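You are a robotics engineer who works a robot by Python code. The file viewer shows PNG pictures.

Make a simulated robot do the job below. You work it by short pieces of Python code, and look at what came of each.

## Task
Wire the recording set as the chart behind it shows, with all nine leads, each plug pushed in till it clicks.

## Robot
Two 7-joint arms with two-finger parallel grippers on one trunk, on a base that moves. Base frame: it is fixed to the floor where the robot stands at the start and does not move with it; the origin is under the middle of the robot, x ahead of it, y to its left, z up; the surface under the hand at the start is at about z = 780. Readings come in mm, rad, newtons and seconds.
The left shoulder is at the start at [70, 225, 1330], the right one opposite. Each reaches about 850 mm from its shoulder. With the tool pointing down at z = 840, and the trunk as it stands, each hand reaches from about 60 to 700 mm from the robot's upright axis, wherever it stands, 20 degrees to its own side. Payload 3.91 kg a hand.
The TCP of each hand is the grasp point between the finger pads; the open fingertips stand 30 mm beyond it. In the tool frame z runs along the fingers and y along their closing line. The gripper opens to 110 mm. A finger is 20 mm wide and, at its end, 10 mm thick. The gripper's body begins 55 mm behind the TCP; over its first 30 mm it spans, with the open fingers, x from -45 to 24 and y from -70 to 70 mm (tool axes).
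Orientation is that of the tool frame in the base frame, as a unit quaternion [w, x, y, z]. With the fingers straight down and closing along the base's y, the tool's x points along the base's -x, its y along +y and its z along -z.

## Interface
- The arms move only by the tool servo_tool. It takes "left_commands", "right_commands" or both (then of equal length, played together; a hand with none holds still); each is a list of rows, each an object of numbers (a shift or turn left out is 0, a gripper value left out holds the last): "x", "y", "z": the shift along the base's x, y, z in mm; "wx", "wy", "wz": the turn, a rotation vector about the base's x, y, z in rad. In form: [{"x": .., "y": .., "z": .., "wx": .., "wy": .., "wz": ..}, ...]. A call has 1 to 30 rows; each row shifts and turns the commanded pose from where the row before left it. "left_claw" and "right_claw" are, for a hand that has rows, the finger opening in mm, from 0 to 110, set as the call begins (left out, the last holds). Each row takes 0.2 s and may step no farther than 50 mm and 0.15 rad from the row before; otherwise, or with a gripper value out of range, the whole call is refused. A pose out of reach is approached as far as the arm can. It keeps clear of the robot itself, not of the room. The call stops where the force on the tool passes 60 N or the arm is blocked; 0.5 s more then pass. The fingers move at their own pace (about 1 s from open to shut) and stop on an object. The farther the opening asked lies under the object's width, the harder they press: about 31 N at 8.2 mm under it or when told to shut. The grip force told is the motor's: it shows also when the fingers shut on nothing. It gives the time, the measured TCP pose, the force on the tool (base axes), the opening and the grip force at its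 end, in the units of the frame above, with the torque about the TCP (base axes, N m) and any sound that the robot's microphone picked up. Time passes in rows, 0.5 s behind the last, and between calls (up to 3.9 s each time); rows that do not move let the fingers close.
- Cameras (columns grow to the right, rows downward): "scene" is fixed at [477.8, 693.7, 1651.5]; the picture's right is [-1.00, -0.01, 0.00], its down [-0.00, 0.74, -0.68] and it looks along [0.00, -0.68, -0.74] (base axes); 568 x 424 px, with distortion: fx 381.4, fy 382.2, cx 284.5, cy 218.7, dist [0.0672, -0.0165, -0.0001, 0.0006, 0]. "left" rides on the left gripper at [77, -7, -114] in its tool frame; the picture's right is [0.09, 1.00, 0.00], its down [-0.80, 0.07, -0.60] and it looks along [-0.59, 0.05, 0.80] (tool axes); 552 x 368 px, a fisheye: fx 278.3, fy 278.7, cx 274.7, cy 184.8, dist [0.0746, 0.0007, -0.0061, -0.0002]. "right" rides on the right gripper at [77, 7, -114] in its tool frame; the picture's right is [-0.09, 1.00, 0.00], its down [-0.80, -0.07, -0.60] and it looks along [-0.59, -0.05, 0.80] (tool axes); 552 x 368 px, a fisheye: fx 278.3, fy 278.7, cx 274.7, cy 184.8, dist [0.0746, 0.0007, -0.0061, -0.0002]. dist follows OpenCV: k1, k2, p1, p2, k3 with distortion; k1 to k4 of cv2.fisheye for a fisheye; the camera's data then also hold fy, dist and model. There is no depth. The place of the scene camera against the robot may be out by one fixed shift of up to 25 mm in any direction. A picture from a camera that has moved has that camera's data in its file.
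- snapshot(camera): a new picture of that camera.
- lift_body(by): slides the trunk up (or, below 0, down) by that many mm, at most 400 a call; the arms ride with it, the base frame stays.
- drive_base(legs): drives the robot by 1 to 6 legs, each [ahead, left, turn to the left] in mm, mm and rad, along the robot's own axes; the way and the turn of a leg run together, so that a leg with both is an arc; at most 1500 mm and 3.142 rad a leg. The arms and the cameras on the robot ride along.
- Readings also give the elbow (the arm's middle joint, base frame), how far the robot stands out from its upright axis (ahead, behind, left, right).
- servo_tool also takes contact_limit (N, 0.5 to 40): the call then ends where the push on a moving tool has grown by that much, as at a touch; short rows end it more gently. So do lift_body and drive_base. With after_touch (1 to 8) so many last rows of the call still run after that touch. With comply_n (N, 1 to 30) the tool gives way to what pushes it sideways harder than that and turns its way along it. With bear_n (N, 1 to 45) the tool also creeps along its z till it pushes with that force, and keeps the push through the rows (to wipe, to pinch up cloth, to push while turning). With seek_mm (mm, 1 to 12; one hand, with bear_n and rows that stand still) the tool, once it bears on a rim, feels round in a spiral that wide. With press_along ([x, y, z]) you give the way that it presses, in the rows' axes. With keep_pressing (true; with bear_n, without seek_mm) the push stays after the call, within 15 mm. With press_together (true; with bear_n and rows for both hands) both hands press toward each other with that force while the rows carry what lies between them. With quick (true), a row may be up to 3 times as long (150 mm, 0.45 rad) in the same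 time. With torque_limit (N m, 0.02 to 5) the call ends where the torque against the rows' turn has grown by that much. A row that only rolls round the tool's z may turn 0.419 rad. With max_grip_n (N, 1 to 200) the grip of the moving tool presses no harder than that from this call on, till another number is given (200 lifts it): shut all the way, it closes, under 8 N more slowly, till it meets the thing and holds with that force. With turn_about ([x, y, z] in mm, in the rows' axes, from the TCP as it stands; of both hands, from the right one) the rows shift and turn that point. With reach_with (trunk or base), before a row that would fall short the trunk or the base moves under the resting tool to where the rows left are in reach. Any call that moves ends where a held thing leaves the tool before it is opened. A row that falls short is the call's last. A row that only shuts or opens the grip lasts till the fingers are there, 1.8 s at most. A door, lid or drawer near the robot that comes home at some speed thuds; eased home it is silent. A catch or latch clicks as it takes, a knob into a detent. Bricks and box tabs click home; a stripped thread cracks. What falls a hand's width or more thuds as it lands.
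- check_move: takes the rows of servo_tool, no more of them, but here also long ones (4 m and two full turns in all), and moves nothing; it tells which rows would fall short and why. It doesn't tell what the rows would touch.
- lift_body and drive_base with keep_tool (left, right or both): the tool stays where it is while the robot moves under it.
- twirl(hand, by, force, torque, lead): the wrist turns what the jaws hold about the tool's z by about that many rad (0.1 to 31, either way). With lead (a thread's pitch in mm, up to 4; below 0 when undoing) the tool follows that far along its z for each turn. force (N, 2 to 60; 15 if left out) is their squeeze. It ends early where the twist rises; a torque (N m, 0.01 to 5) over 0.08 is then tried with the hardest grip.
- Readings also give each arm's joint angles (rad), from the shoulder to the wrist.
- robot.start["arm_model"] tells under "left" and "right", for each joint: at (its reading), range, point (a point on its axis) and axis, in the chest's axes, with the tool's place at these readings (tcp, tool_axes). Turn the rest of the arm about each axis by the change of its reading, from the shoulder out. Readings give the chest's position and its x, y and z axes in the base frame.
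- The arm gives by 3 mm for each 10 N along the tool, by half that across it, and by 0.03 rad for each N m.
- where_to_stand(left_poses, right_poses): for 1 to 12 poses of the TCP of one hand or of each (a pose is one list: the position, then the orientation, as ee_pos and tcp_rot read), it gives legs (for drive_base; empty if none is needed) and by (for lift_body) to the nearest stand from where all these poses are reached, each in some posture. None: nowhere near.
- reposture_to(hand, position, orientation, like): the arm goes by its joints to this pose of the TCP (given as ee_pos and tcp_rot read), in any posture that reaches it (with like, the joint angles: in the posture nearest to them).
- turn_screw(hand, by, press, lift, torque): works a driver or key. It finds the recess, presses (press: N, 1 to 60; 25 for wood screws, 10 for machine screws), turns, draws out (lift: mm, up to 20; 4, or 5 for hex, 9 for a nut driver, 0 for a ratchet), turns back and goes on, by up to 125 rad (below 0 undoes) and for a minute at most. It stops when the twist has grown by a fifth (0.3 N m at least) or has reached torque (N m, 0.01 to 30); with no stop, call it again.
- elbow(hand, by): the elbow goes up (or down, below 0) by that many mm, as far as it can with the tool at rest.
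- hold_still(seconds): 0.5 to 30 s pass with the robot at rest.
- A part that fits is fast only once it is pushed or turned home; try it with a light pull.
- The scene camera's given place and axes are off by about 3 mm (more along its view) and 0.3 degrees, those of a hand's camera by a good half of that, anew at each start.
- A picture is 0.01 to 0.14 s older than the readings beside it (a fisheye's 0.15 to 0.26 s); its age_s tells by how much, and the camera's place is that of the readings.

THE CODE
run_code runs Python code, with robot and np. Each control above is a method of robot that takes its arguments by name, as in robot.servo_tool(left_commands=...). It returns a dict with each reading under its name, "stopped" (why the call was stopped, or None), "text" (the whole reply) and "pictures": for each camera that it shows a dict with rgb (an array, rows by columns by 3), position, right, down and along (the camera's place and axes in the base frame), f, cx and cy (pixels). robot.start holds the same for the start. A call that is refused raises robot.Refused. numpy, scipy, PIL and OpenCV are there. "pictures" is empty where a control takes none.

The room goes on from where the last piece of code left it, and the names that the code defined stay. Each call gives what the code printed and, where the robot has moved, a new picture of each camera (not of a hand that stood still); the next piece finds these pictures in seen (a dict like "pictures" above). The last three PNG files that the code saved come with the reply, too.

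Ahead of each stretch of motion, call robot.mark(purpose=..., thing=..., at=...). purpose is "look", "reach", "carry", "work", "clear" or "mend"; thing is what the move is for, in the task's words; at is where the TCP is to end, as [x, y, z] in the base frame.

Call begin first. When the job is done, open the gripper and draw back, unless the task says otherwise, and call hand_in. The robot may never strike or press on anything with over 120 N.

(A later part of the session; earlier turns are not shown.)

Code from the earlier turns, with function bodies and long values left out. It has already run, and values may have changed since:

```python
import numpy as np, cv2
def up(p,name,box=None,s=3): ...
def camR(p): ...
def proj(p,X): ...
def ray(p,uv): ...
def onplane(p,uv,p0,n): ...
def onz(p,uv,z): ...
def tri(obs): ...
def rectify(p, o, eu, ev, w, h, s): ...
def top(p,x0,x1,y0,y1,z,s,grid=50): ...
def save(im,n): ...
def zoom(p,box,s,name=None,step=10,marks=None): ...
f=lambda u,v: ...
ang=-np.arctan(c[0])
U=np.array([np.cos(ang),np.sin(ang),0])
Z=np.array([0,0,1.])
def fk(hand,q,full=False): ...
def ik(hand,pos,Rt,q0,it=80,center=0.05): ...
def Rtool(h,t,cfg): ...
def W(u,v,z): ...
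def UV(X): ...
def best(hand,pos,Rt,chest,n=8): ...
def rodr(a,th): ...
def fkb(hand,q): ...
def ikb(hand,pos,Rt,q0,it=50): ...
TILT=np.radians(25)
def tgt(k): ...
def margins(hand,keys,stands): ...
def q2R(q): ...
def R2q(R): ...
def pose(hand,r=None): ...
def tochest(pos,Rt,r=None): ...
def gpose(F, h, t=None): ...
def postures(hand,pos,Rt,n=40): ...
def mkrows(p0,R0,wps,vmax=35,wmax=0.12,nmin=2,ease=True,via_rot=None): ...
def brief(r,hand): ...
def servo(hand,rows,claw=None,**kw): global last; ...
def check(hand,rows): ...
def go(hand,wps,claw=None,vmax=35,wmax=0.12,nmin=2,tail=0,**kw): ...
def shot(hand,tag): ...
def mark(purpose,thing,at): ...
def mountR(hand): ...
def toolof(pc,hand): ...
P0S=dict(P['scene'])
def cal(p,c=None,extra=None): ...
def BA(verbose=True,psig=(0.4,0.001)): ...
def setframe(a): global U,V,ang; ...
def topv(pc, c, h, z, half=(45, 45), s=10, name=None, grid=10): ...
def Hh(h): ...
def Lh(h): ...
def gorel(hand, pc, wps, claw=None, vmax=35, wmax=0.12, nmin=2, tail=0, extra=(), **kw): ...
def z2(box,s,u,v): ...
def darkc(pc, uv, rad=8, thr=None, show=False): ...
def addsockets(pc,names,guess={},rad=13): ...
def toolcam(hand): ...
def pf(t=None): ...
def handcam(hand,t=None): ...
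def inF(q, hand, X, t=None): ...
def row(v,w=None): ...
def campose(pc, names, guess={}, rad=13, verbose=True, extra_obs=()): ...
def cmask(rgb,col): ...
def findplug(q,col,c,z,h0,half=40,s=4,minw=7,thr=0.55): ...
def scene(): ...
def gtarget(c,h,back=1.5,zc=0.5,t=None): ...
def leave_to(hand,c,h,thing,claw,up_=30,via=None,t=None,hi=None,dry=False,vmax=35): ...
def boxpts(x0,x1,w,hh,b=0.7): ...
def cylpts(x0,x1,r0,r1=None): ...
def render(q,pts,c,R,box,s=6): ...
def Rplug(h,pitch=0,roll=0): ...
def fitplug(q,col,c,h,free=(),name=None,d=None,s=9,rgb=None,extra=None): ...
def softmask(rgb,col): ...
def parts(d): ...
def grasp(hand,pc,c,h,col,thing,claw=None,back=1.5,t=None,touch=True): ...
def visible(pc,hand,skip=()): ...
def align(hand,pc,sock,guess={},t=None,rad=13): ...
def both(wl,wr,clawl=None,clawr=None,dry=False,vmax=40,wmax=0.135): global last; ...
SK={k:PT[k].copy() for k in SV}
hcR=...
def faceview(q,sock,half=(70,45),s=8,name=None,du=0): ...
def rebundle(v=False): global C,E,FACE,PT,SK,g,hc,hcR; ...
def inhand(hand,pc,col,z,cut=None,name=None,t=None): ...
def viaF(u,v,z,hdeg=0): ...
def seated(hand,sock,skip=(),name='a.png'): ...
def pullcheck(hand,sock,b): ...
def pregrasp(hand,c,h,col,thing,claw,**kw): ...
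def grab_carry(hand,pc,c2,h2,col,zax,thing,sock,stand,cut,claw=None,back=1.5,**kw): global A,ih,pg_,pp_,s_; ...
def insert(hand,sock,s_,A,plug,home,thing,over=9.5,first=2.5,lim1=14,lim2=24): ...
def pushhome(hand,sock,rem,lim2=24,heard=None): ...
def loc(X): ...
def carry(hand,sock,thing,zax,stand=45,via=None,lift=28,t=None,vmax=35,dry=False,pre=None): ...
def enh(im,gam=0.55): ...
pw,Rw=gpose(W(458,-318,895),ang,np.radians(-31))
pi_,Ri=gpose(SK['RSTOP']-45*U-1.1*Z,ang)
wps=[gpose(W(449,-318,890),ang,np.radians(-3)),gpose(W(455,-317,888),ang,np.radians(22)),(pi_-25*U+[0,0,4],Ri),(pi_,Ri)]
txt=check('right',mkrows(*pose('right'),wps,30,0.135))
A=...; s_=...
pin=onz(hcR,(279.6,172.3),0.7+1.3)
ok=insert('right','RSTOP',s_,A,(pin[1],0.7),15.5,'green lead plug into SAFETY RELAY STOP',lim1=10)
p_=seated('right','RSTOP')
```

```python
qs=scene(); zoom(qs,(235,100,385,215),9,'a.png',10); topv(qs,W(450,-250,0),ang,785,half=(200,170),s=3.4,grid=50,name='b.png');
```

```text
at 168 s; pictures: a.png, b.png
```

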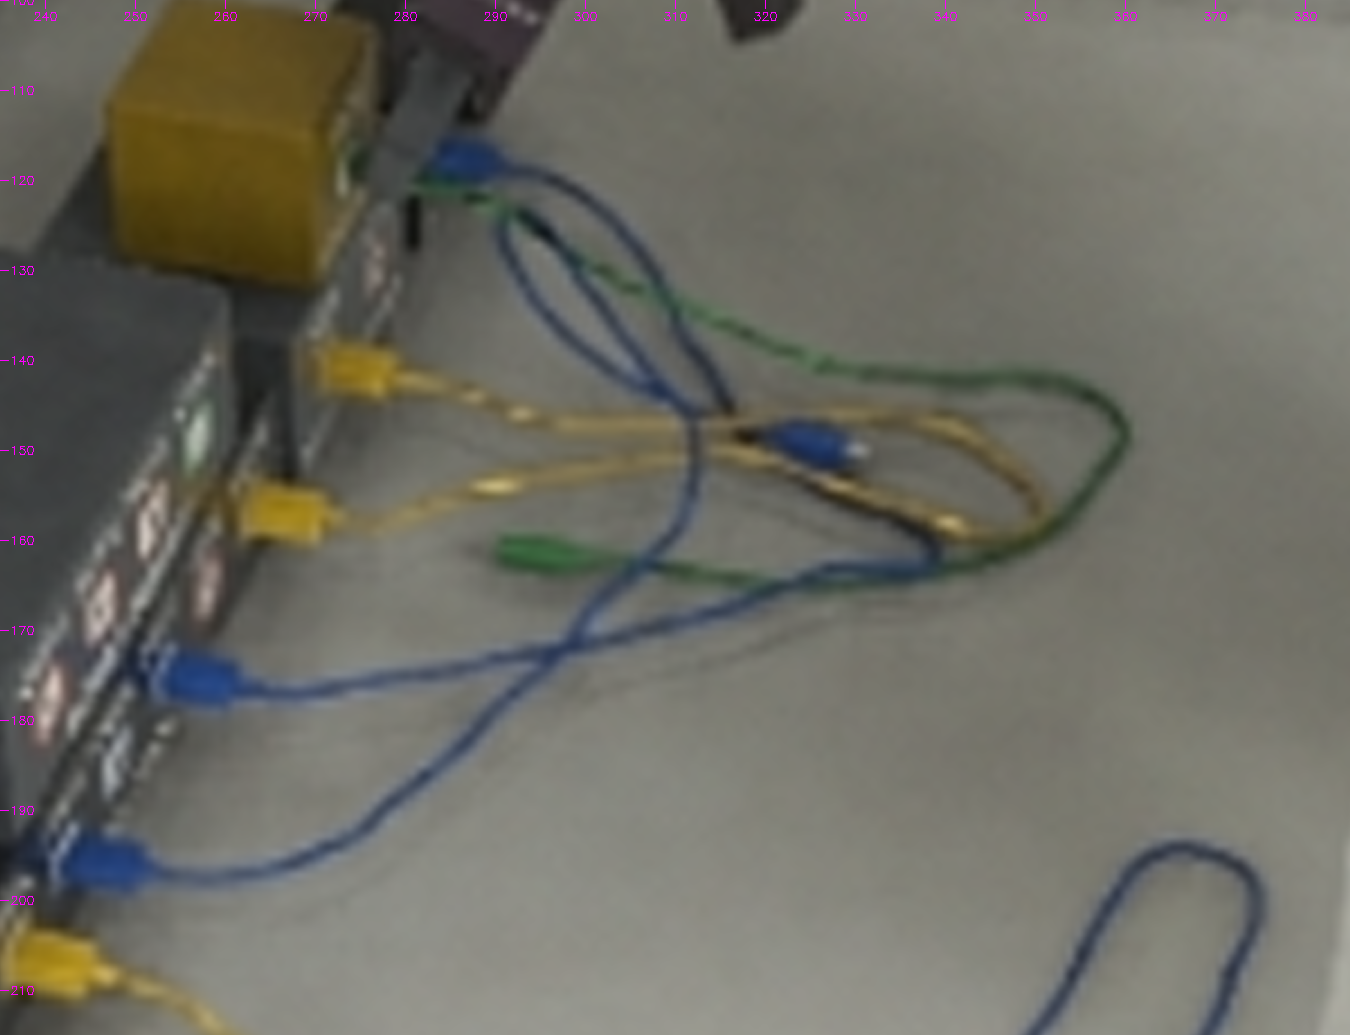

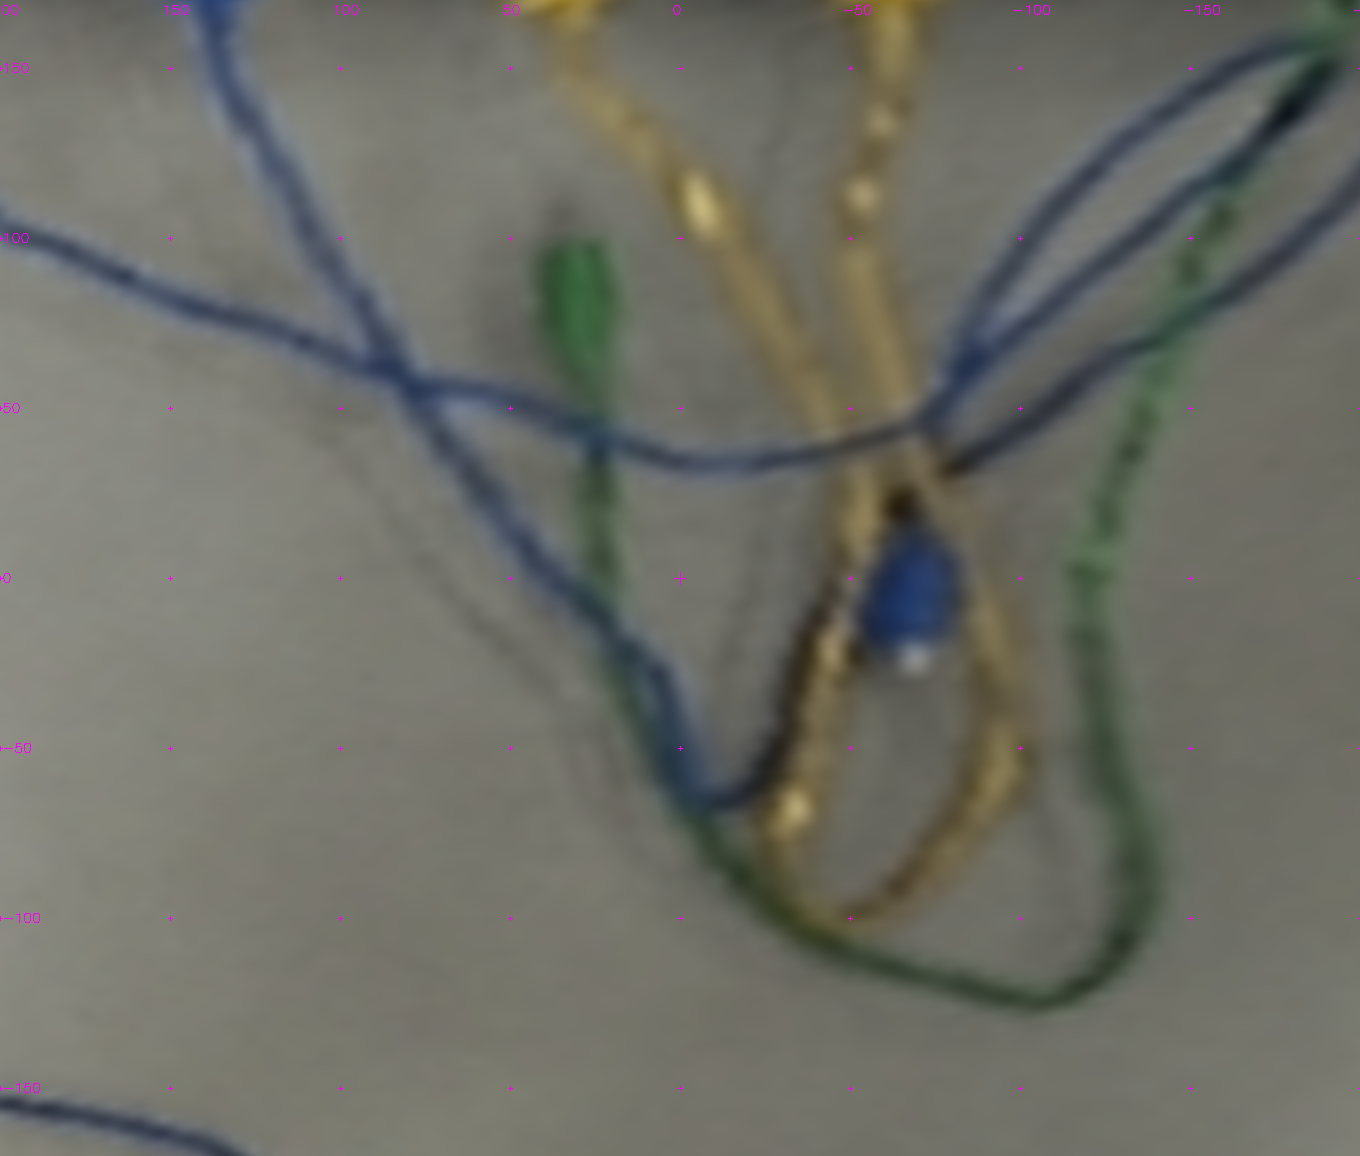

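```python
zoom(p_,(220,0,330,110),9,'a.png',10); zoom(qs,(280,112,330,175),16,'b.png',5);
```

```text
at 168 s; pictures: a.png, b.png
```

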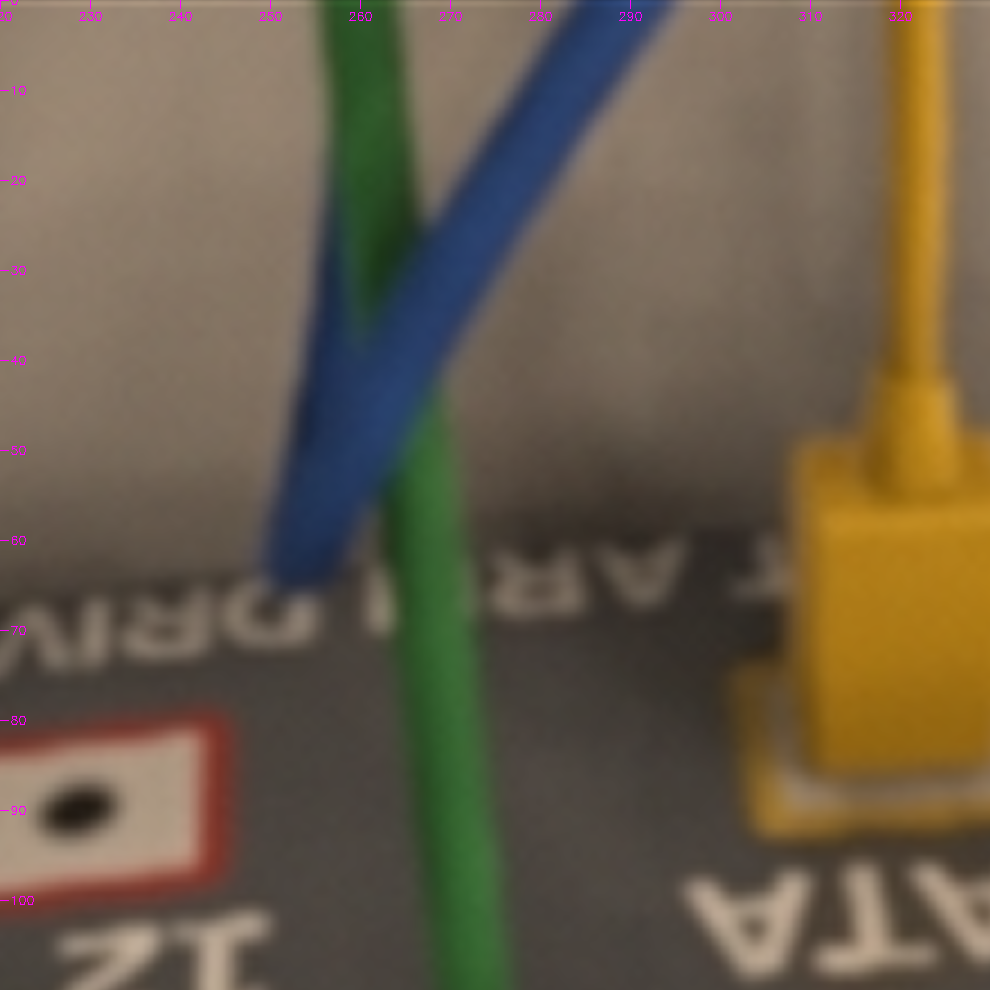

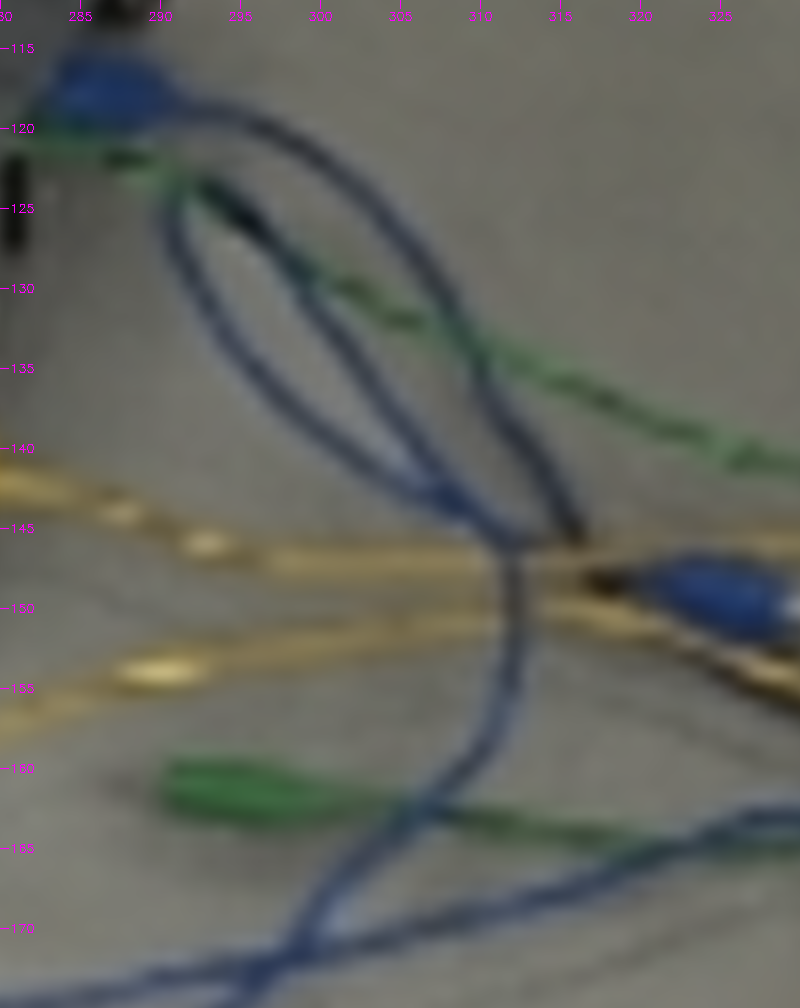

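```python
def polytri(qa,uvs,qb,poly):
    poly=np.array(poly,float); t=np.linspace(0,len(poly)-1,200); pb=np.c_[np.interp(t,range(len(poly)),poly[:,0]),np.interp(t,range(len(poly)),poly[:,1])]
    out=[]
    for uv in uvs:
        d=np.linspace(60,450,400); X=qa['position']+d[:,None]*ray(qa,np.array(uv,float)); pr=proj(qb,X)
        D=np.linalg.norm(pr[:,None]-pb[None],axis=2); i,j=np.unravel_index(D.argmin(),D.shape); out.append(X[i]); print(uv,UV(X[i]),'err',D[i,j].round(1),'at',pb[j])
    return np.array(out)
q=campose(p_,['RD12','PSTOP'],rad=7)
leg=[(291.5,122.5),(295,125.5),(299,130),(305,138),(310.5,145),(312.2,150),(311.5,156),(308,161.5),(303,165.5),(298.5,171),(290,179.5),(280,189),(268,197)]
X=polytri(q,[(254,62),(265,41),(277,20),(290,0)],qs,leg)
print('green'); polytri(q,[(270,100),(267,60),(260,5)],qs,[(280,120.5),(287,122),(293,124),(300,129.5),(308,133),(318,137)])
print([ (UV(onz(qs,uv,z))) for uv,z in [((311,146),830),((311,146),845),((312,152),825),((312,152),840),((304,164),820),((298.5,171),812)]])
```

```text
n 2 adj [ 0.17 -0.3  -0.46  0.76  0.76  0.01] res 0.021384254855774998
(254, 62) [ 573.28 -321.43  869.76] err 0.1 at [291.71 122.68]
(265, 41) [ 563.48 -315.24  868.47] err 0.1 at [293.82 124.49]
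(277, 20) [ 554.8  -309.22  866.6 ] err 0.1 at [295.82 126.43]
(290, 0) [ 547.34 -303.2   864.09] err 0.1 at [297.51 128.33]
green
(270, 100) [ 594.96 -316.37  873.56] err 0.1 at [285.45 121.67]
(267, 60) [ 572.14 -315.35  870.83] err 0.0 at [291.55 123.52]
(260, 5) [ 550.65 -315.8   859.17] err 0.1 at [297.29 127.37]
[array([ 486.76, -263.5 ,  830.  ]), array([ 482.78, -243.9 ,  845.  ]), array([ 476.82, -238.49,  825.  ]), array([ 473.04, -219.47,  840.  ]), array([ 488.55, -174.98,  820.  ]), array([ 499.18, -144.54,  812.  ])]
at 168 s; pictures: none, as the robot has not moved
```

```python
qs0=qs
hC=ang+np.radians(-47); pg,Rg=gpose(W(506,-270,850),hC); pp=pg-50*Rg[:,2]
p0,R0=pose('right'); wps=[(p0-30*R0[:,2]-4*U,R0),(pp,Rg)]
txt=check('right',mkrows(p0,R0,wps,35,0.135)); print(txt)
if 'every row' in txt:
    mark('clear','green plug in SAFETY RELAY STOP',wps[0][0]); servo('right',[{'x':0}],claw=22)
    mark('mend','loose blue lead, to lift it out from under the yellow one',pp); go('right',wps,wmax=0.135,tail=1)
    pc=shot('right','B3 cable'); save(enh(zoom(pc,(130,0,420,225),5,step=20),0.75),'b.png'); qs=scene(); zoom(qs,(235,100,385,215),7,'a.png',10)
```

```text
every row is in reach
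t 168.6 stopped: None | UVZ [ 606.11 -315.37  909.2 ] F [0.3, 0.2, -0.3] w 21.9 g 0.1 q [ 1.47  1.31 -2.08  1.6  -0.58 -0.27  2.08]
    right joints allow a turn about the tool's z of: [0.873, -5.061]
t 174.4 stopped: None | UVZ [ 484.43 -244.36  920.5 ] F [0.5, 0.0, 1.6] w 21.9 g 0.0 q [-0.13  0.25  0.29  1.94 -1.29 -1.63  2.15]
    right joints allow a turn about the tool's z of: [2.793, -1.745]
   miss [ 1.49  0.91 -2.  ] [-3.78  1.06 -1.91]
at 174 s; pictures: scene, right, b.png, a.png
```

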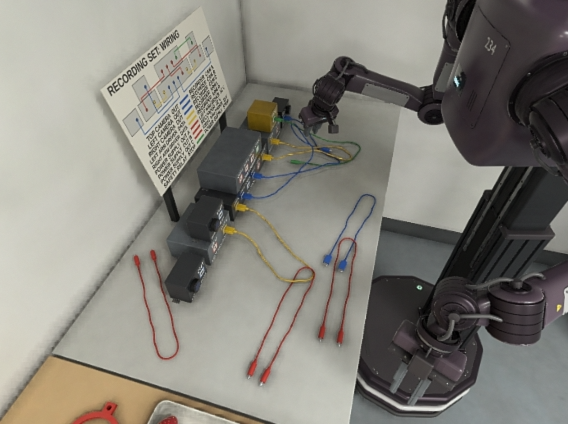

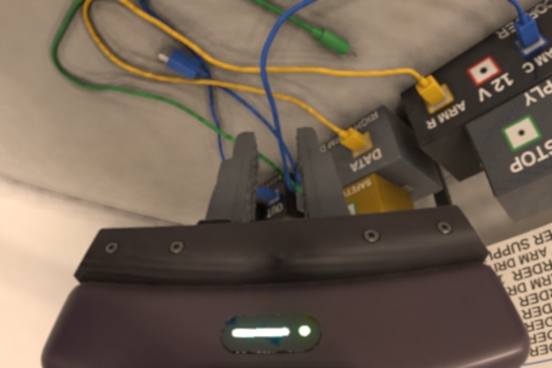

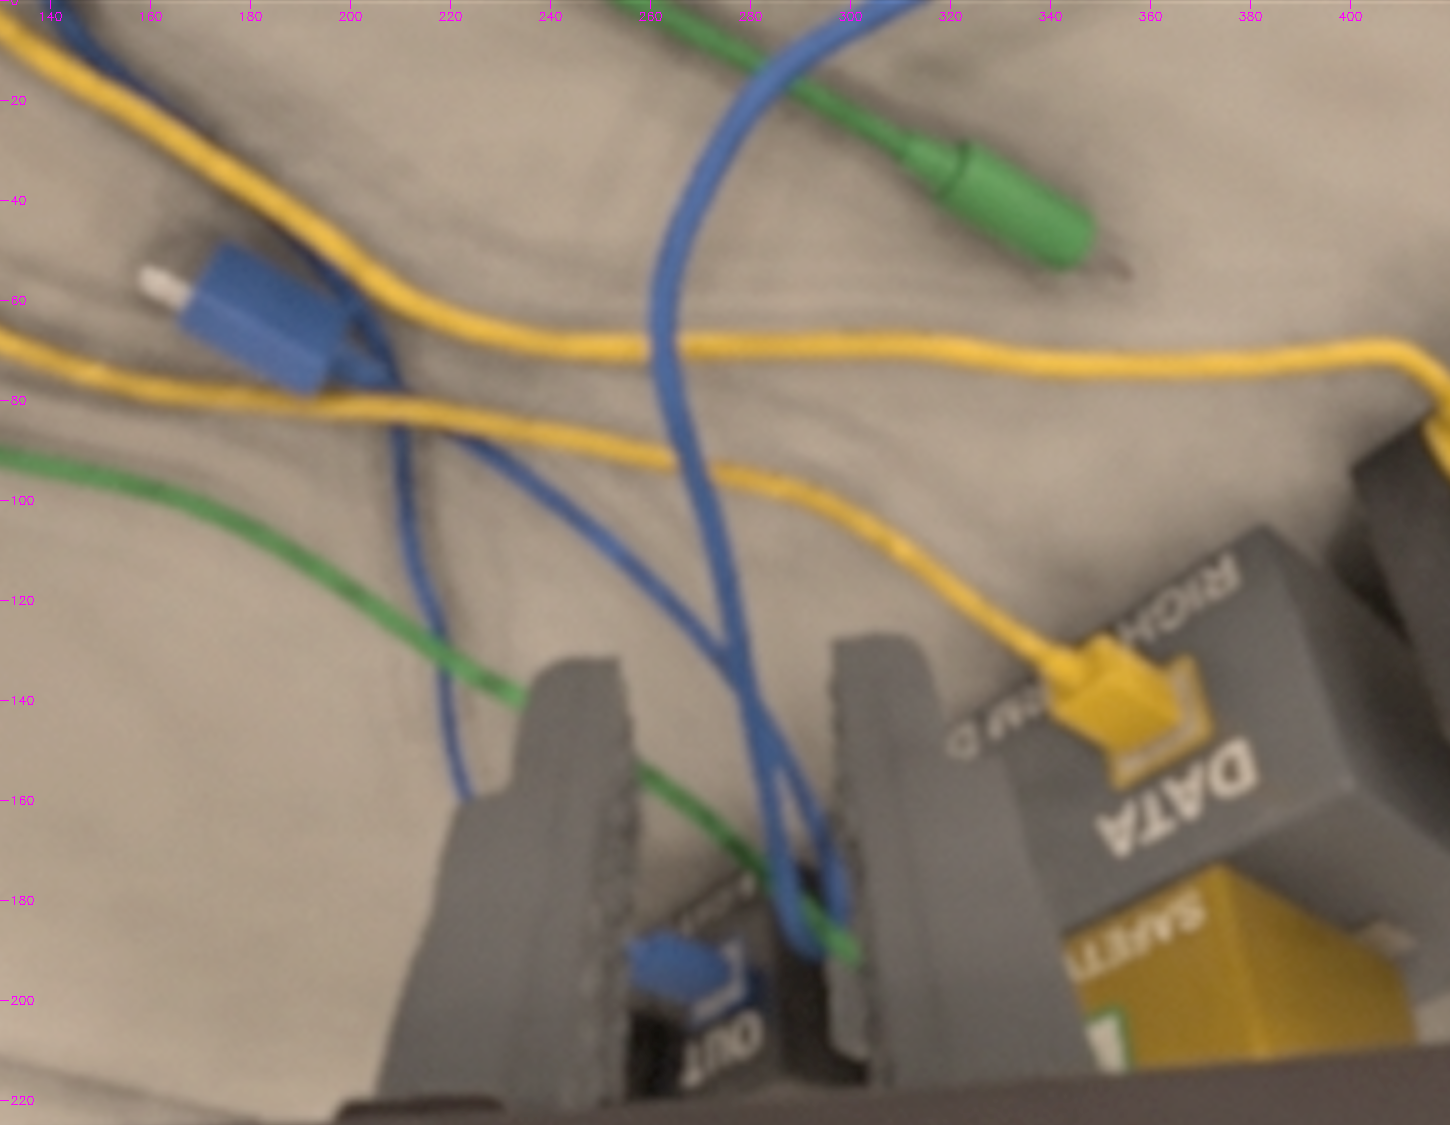

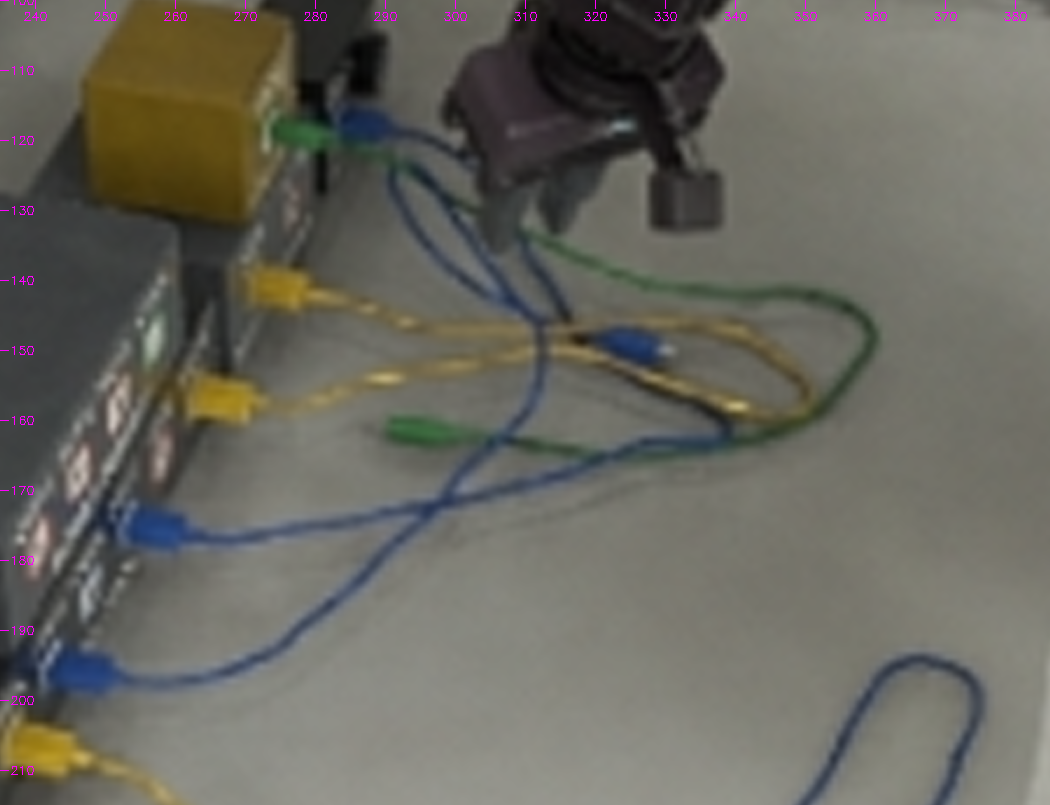

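```python
q=campose(pc,['REC12','PSTOP'],rad=8)
print('CAMA leg'); XL=polytri(q,[(290,188),(284.5,165),(279,140),(274,115),(267,92),(262.5,68),(265,45),(275,25),(290,10),(310,0)],qs0,leg)
loose=[(291,123),(290.7,127),(293,132),(297,137),(303,141),(309,144),(317,148),(321,148.5),(329,150.5)]
print('loose'); XO=polytri(q,[(297,180),(289,158),(270,128),(245,103),(222,87),(198,72),(170,59)],qs0,loose)
print('green'); XG=polytri(q,[(300,189),(280,172),(258,153),(225,135),(190,112),(150,95)],qs0,[(280,120.5),(287,122),(293,124),(300,129.5),(308,133),(318,137),(330,141),(345,142)])
L=lambda X:np.linalg.norm(np.diff(X,axis=0),axis=1).sum()
print('loose len',L(np.r_[XL[:1],XO]), 'leg seen',L(XL))
# a whole blue lead, from the start picture
qq=cal(P0S); pts=[(330,253),(337,240),(344,226),(347,215),(353,206),(357,197),(361,194),(367,193.5),(372,196),(373,203),(369,213),(362,223),(356,234),(351,247),(344,260)]
print('lead length',L(np.array([onz(qq,u,782) for u in pts])))
print('Ga',UV(onz(q,(334,42),786)))
```

```text
n 2 adj [ 0.23 -0.65 -0.36  2.06  1.31 -0.47] res 0.08241648762600562
CAMA leg
(290, 188) [ 576.05 -332.19  862.69] err 0.0 at [291.71 122.68]
(284.5, 165) [ 546.73 -305.57  860.91] err 0.1 at [297.75 128.6 ]
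(279, 140) [ 525.27 -286.29  855.83] err 0.1 at [302.2  134.26]
(274, 115) [ 508.41 -270.86  850.22] err 0.1 at [305.75 138.95]
(267, 92) [ 494.62 -260.81  843.47] err 0.1 at [308.73 142.75]
(262.5, 68) [ 483.24 -250.54  835.91] err 0.0 at [311.18 147.01]
(265, 45) [ 476.53 -238.65  828.71] err 0.1 at [312.07 151.12]
(275, 25) [ 496.51 -249.63  765.07] err 0.1 at [306.52 162.69]
(290, 10) [ 471.48 -208.14  833.02] err 0.0 at [311.52 155.82]
(310, 0) [ 468.02 -191.08  852.77] err 0.1 at [311.69 154.37]
loose
(297, 180) [ 576.6  -322.13  858.23] err 0.1 at [290.82 125.41]
(289, 158) [ 569.97 -324.01  834.32] err 0.1 at [292.56 131.05]
(270, 128) [ 544.39 -320.71  810.42] err 0.0 at [299.02 138.35]
(245, 103) [ 511.16 -315.53  799.43] err 0.0 at [307.46 143.23]
(222, 87) [ 488.12 -320.77  786.74] err 0.0 at [313.7  146.35]
(198, 72) [ 461.61 -319.34  783.88] err 0.1 at [320.66 148.46]
(170, 59) [ 434.33 -324.13  777.92] err 0.2 at [328.36 150.34]
green
(300, 189) [ 579.22 -321.78  867.38] err 0.0 at [290.08 123.03]
(280, 172) [ 555.43 -322.02  856.69] err 0.0 at [296.48 126.74]
(258, 153) [ 532.92 -325.15  842.72] err 0.1 at [302.73 130.7 ]
(225, 135) [ 507.69 -344.08  820.8 ] err 0.1 at [310.56 134.03]
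(190, 112) [ 468.26 -340.27  814.31] err 0.1 at [320.89 137.96]
(150, 95) [ 431.79 -362.94  791.9 ] err 0.2 at [331.28 141.09]
loose len 188.2993519143805 leg seen 320.72421892758007
lead length 587.3154332345384
Ga [ 536.59 -222.64  786.  ]
at 174 s; pictures: none, as the robot has not moved
```

```python
Pc=(XL[2]+XL[3])/2; Pc=Pc-8*(Pc-q['position'])/np.linalg.norm(Pc-q['position'])
hC=ang+np.radians(-43); Rg=Rtool(hC,TILT,'under'); pg=Pc+9*Rg[:,2]-30*Rg[:,2]; print(UV(Pc))
up1=gpose(W(520,-262,985),ang+np.radians(-25),np.radians(35)); up2=gpose(W(490,-170,1075),ang,np.radians(45))
print(check('right',mkrows(*pose('right'),[(pg,Rg),up1,up2],35,0.135)))
mark('mend','loose blue lead, to lift it out from under the yellow one',pg)
r=go('right',[(pg,Rg)],vmax=22,claw=18); pq=shot('right','B3 cable down')
r=servo('right',[{'x':0}],claw=0); pq=shot('right','B3 cable grip'); save(enh(zoom(pq,(190,60,370,225),6,step=20),0.75),'b.png')
```

```text
[ 512.87 -273.93  858.19]
right hand would fall short: row 10, 11 (row 10: the arm would meet the robot's body; short by 5.0 mm and 0.017 rad; the last pose is in reach with the trunk moved by 50.0 mm; with reach_with the robot looks for a place from which the rows are in reach)
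t 175.7 stopped: None | UVZ [ 503.92 -267.08  879.8 ] F [-0.3, 0.2, 0.2] w 17.7 g 0.1 q [-0.18  0.62  0.05  1.81 -1.   -1.31  2.16]
    right joints allow a turn about the tool's z of: [3.491, -6.109]
   miss [-2.46  0.8   2.58] [-0.21 -1.14  2.54]
t 176.4 stopped: None | UVZ [ 503.88 -267.3   880.2 ] F [1.4, 0.3, 0.2] w 3.0 g 30.8 q [-0.18  0.61  0.05  1.81 -1.   -1.31  2.16]
    right joints allow a turn about the tool's z of: [3.491, -6.109]
at 176 s; pictures: scene, right, b.png
```

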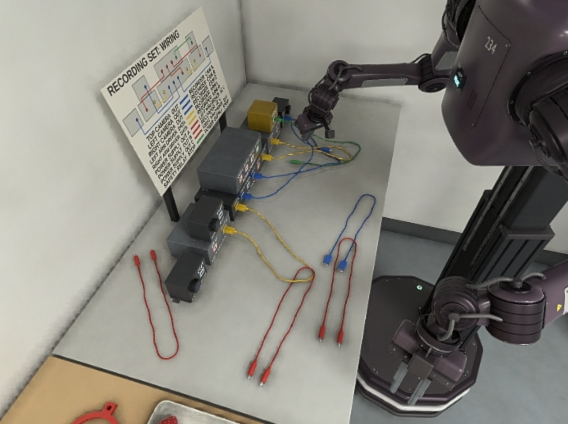

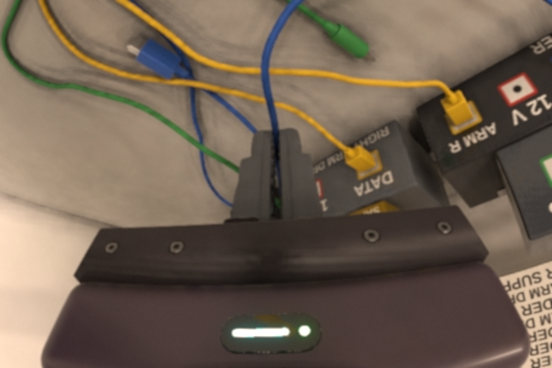

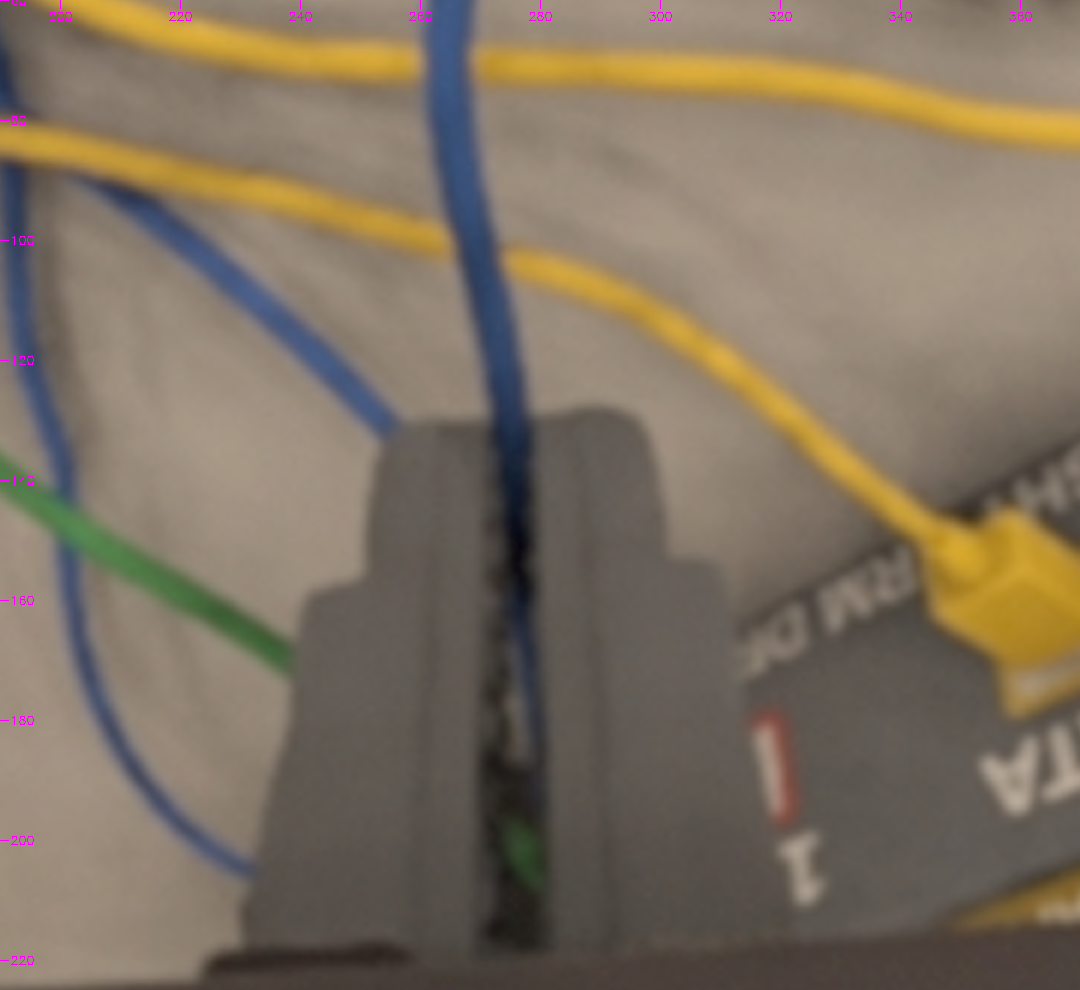

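```python
opts={'a':[gpose(W(525,-265,950),ang+np.radians(-20),np.radians(25)),gpose(W(525,-235,1030),ang,np.radians(25))],
      'b':[gpose(W(525,-265,950),ang+np.radians(-10),np.radians(20)),gpose(W(525,-235,1030),ang+np.radians(10),np.radians(15))]}
for k,w in opts.items():
    print(k,check('right',mkrows(*pose('right'),w+[gpose(W(480,-130,1080),ang+np.radians(15),np.radians(20))],30,0.135)))
w=opts['a']; txt=check('right',mkrows(*pose('right'),w,22,0.135))
if 'every row' in txt:
    mark('mend','loose blue lead, lifted out from under the yellow one',w[-1][0]); go('right',w,vmax=22,wmax=0.135,tail=2)
    qs=scene(); zoom(qs,(235,60,385,215),7,'a.png',10)
```

```text
a every row is in reach
b every row is in reach
t 180.2 stopped: None | UVZ [ 513.04 -235.67 1056.6 ] F [0.5, 0.3, 0.2] w 2.8 g 30.9 q [ 0.21  1.43 -0.26  2.19 -1.32 -0.47  2.41]
    right joints allow a turn about the tool's z of: [0.524, -5.411]
   miss [ 0.72 -0.67 -0.59] [0.51 4.62 0.6 ]
at 180 s; pictures: scene, right, a.png
```

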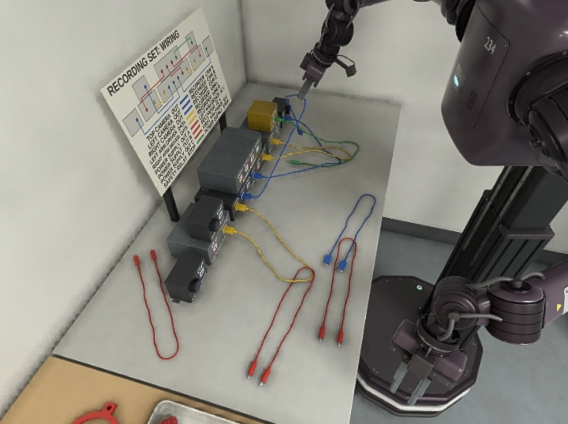

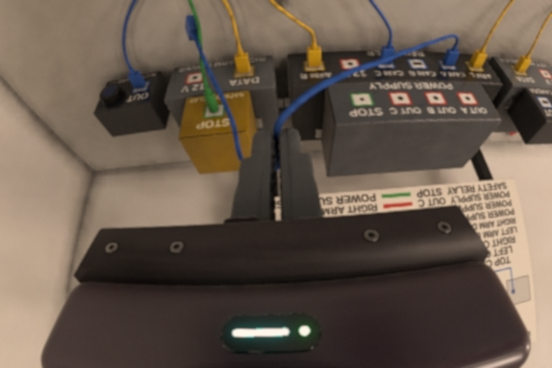

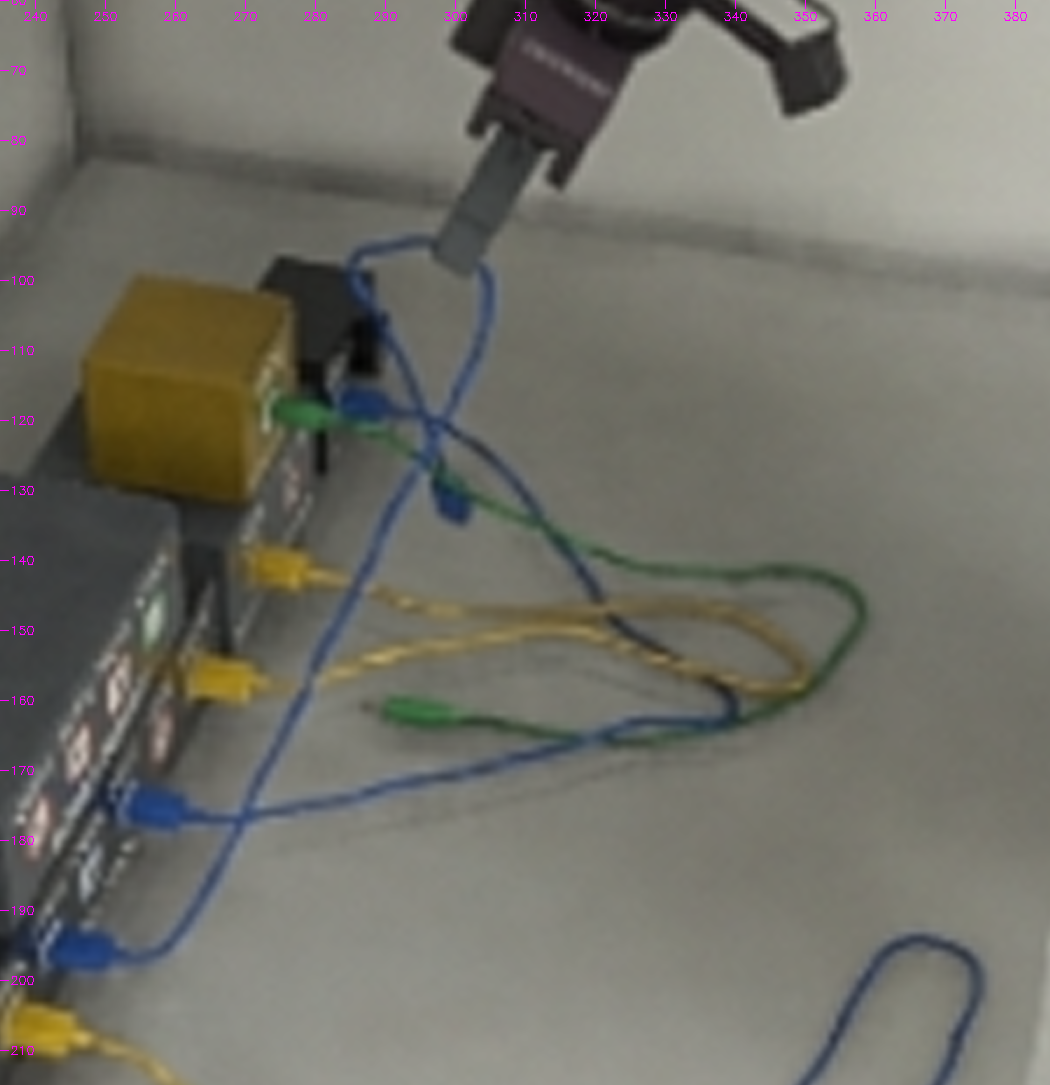

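```python
w=[gpose(W(520,-200,1075),ang,np.radians(25)),gpose(W(470,-90,1075),ang+np.radians(5),np.radians(25))]
txt=check('right',mkrows(*pose('right'),w,22,0.135)); print(txt)
if 'every row' in txt:
    mark('mend','loose blue lead, to the free part of the table',w[-1][0]); go('right',w,vmax=22,wmax=0.135,tail=3)
    qs=scene(); zoom(qs,(235,60,385,215),7,'a.png',10); pq=shot('right','B3 hang')
```

```text
right hand would fall short: row 9, 10 (row 9: joint 5, 7 at its end (1 is at the shoulder); short by 7.0 mm and 0.0 rad; the last pose is in reach with the trunk moved by 50.0 mm; with reach_with the robot looks for a place from which the rows are in reach)
at 180 s; pictures: scene
```

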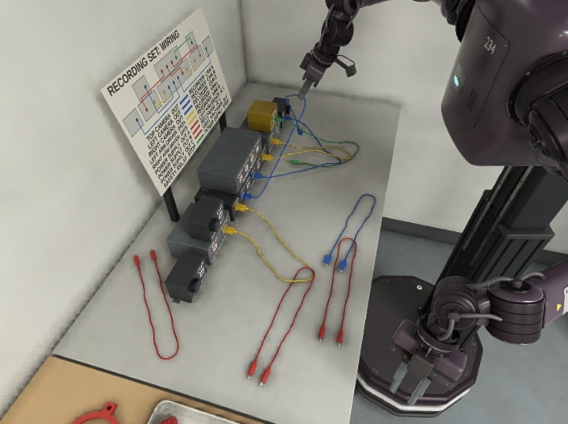

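```python
for hd,tl in [(25,25),(35,25),(30,15)]:
    w=[gpose(W(520,-200,1072),ang+np.radians(hd/2),np.radians(tl)),gpose(W(470,-95,1070),ang+np.radians(hd),np.radians(tl))]
    txt=check('right',mkrows(*pose('right'),w,22,0.135)); print(hd,tl,txt)
    if 'every row' in txt: break
if 'every row' in txt:
    mark('mend','loose blue lead, to the free part of the table',w[-1][0]); go('right',w,vmax=22,wmax=0.135,tail=3)
    qs=scene(); zoom(qs,(235,60,385,215),7,'a.png',10); pq=shot('right','B3 hang')
```

```text
25 25 every row is in reach
t 182.7 stopped: None | UVZ [ 457.32 -101.72 1097.5 ] F [0.1, -0.2, 0.1] w 2.8 g 30.2 q [ 1.22  1.21 -1.14  2.38 -1.48 -0.37  2.5 ]
    right joints allow a turn about the tool's z of: [0.524, -5.411]
   miss [-1.19 -1.36  0.31] [-2.19  1.22 -0.63]
at 183 s; pictures: scene, right, a.png
```

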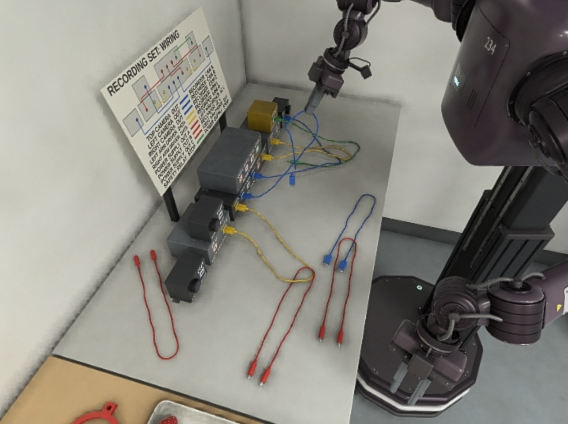

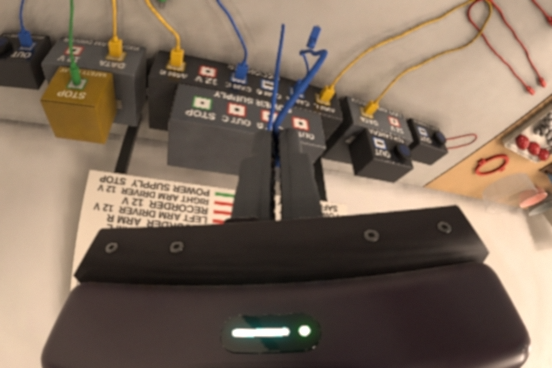

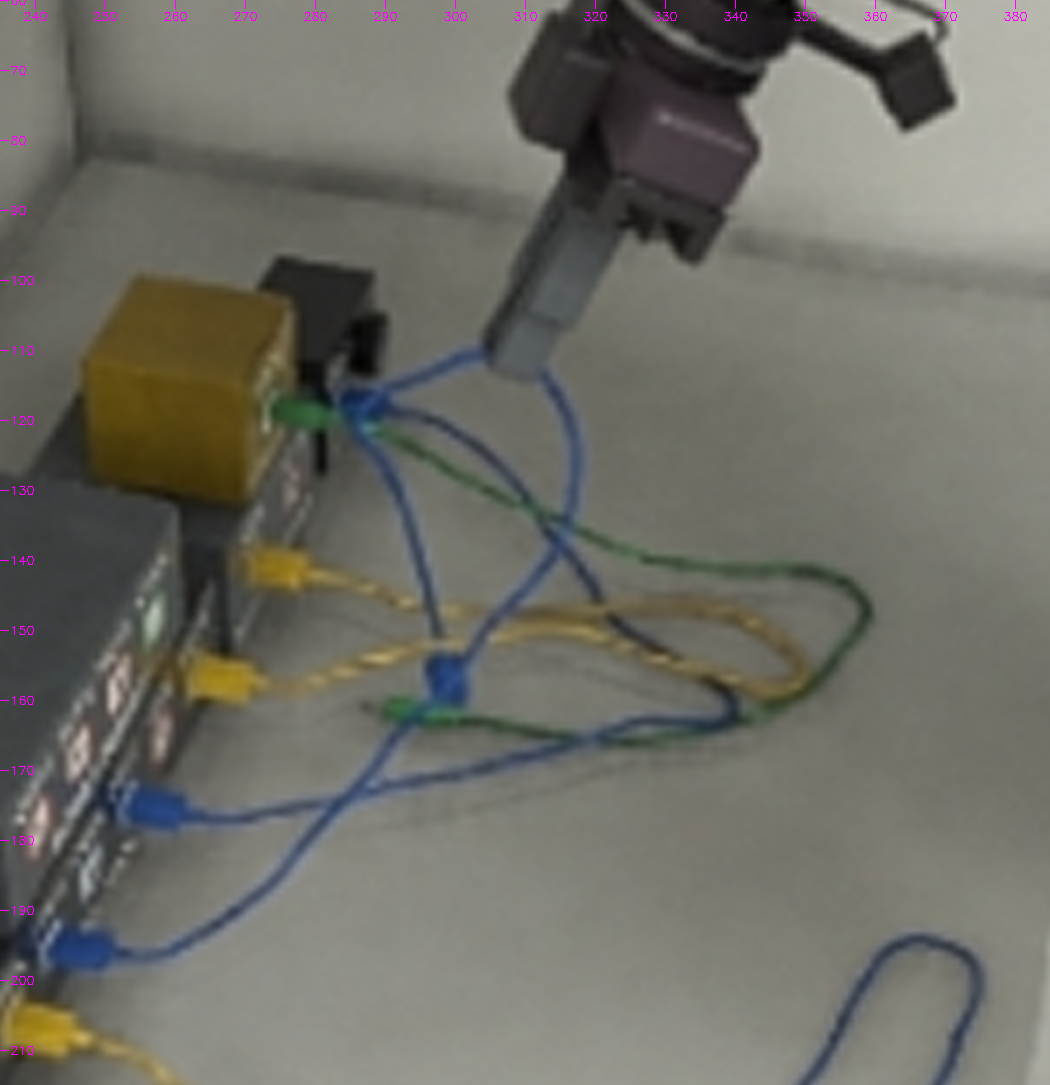

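```python
qs=scene(); pq=shot('right','B3 hang2'); zoom(qs,(235,80,365,215),7,'a.png',10); save(enh(zoom(pq,(200,0,380,160),6,step=10),0.75),'b.png')
```

```text
at 187 s; pictures: a.png, b.png
```

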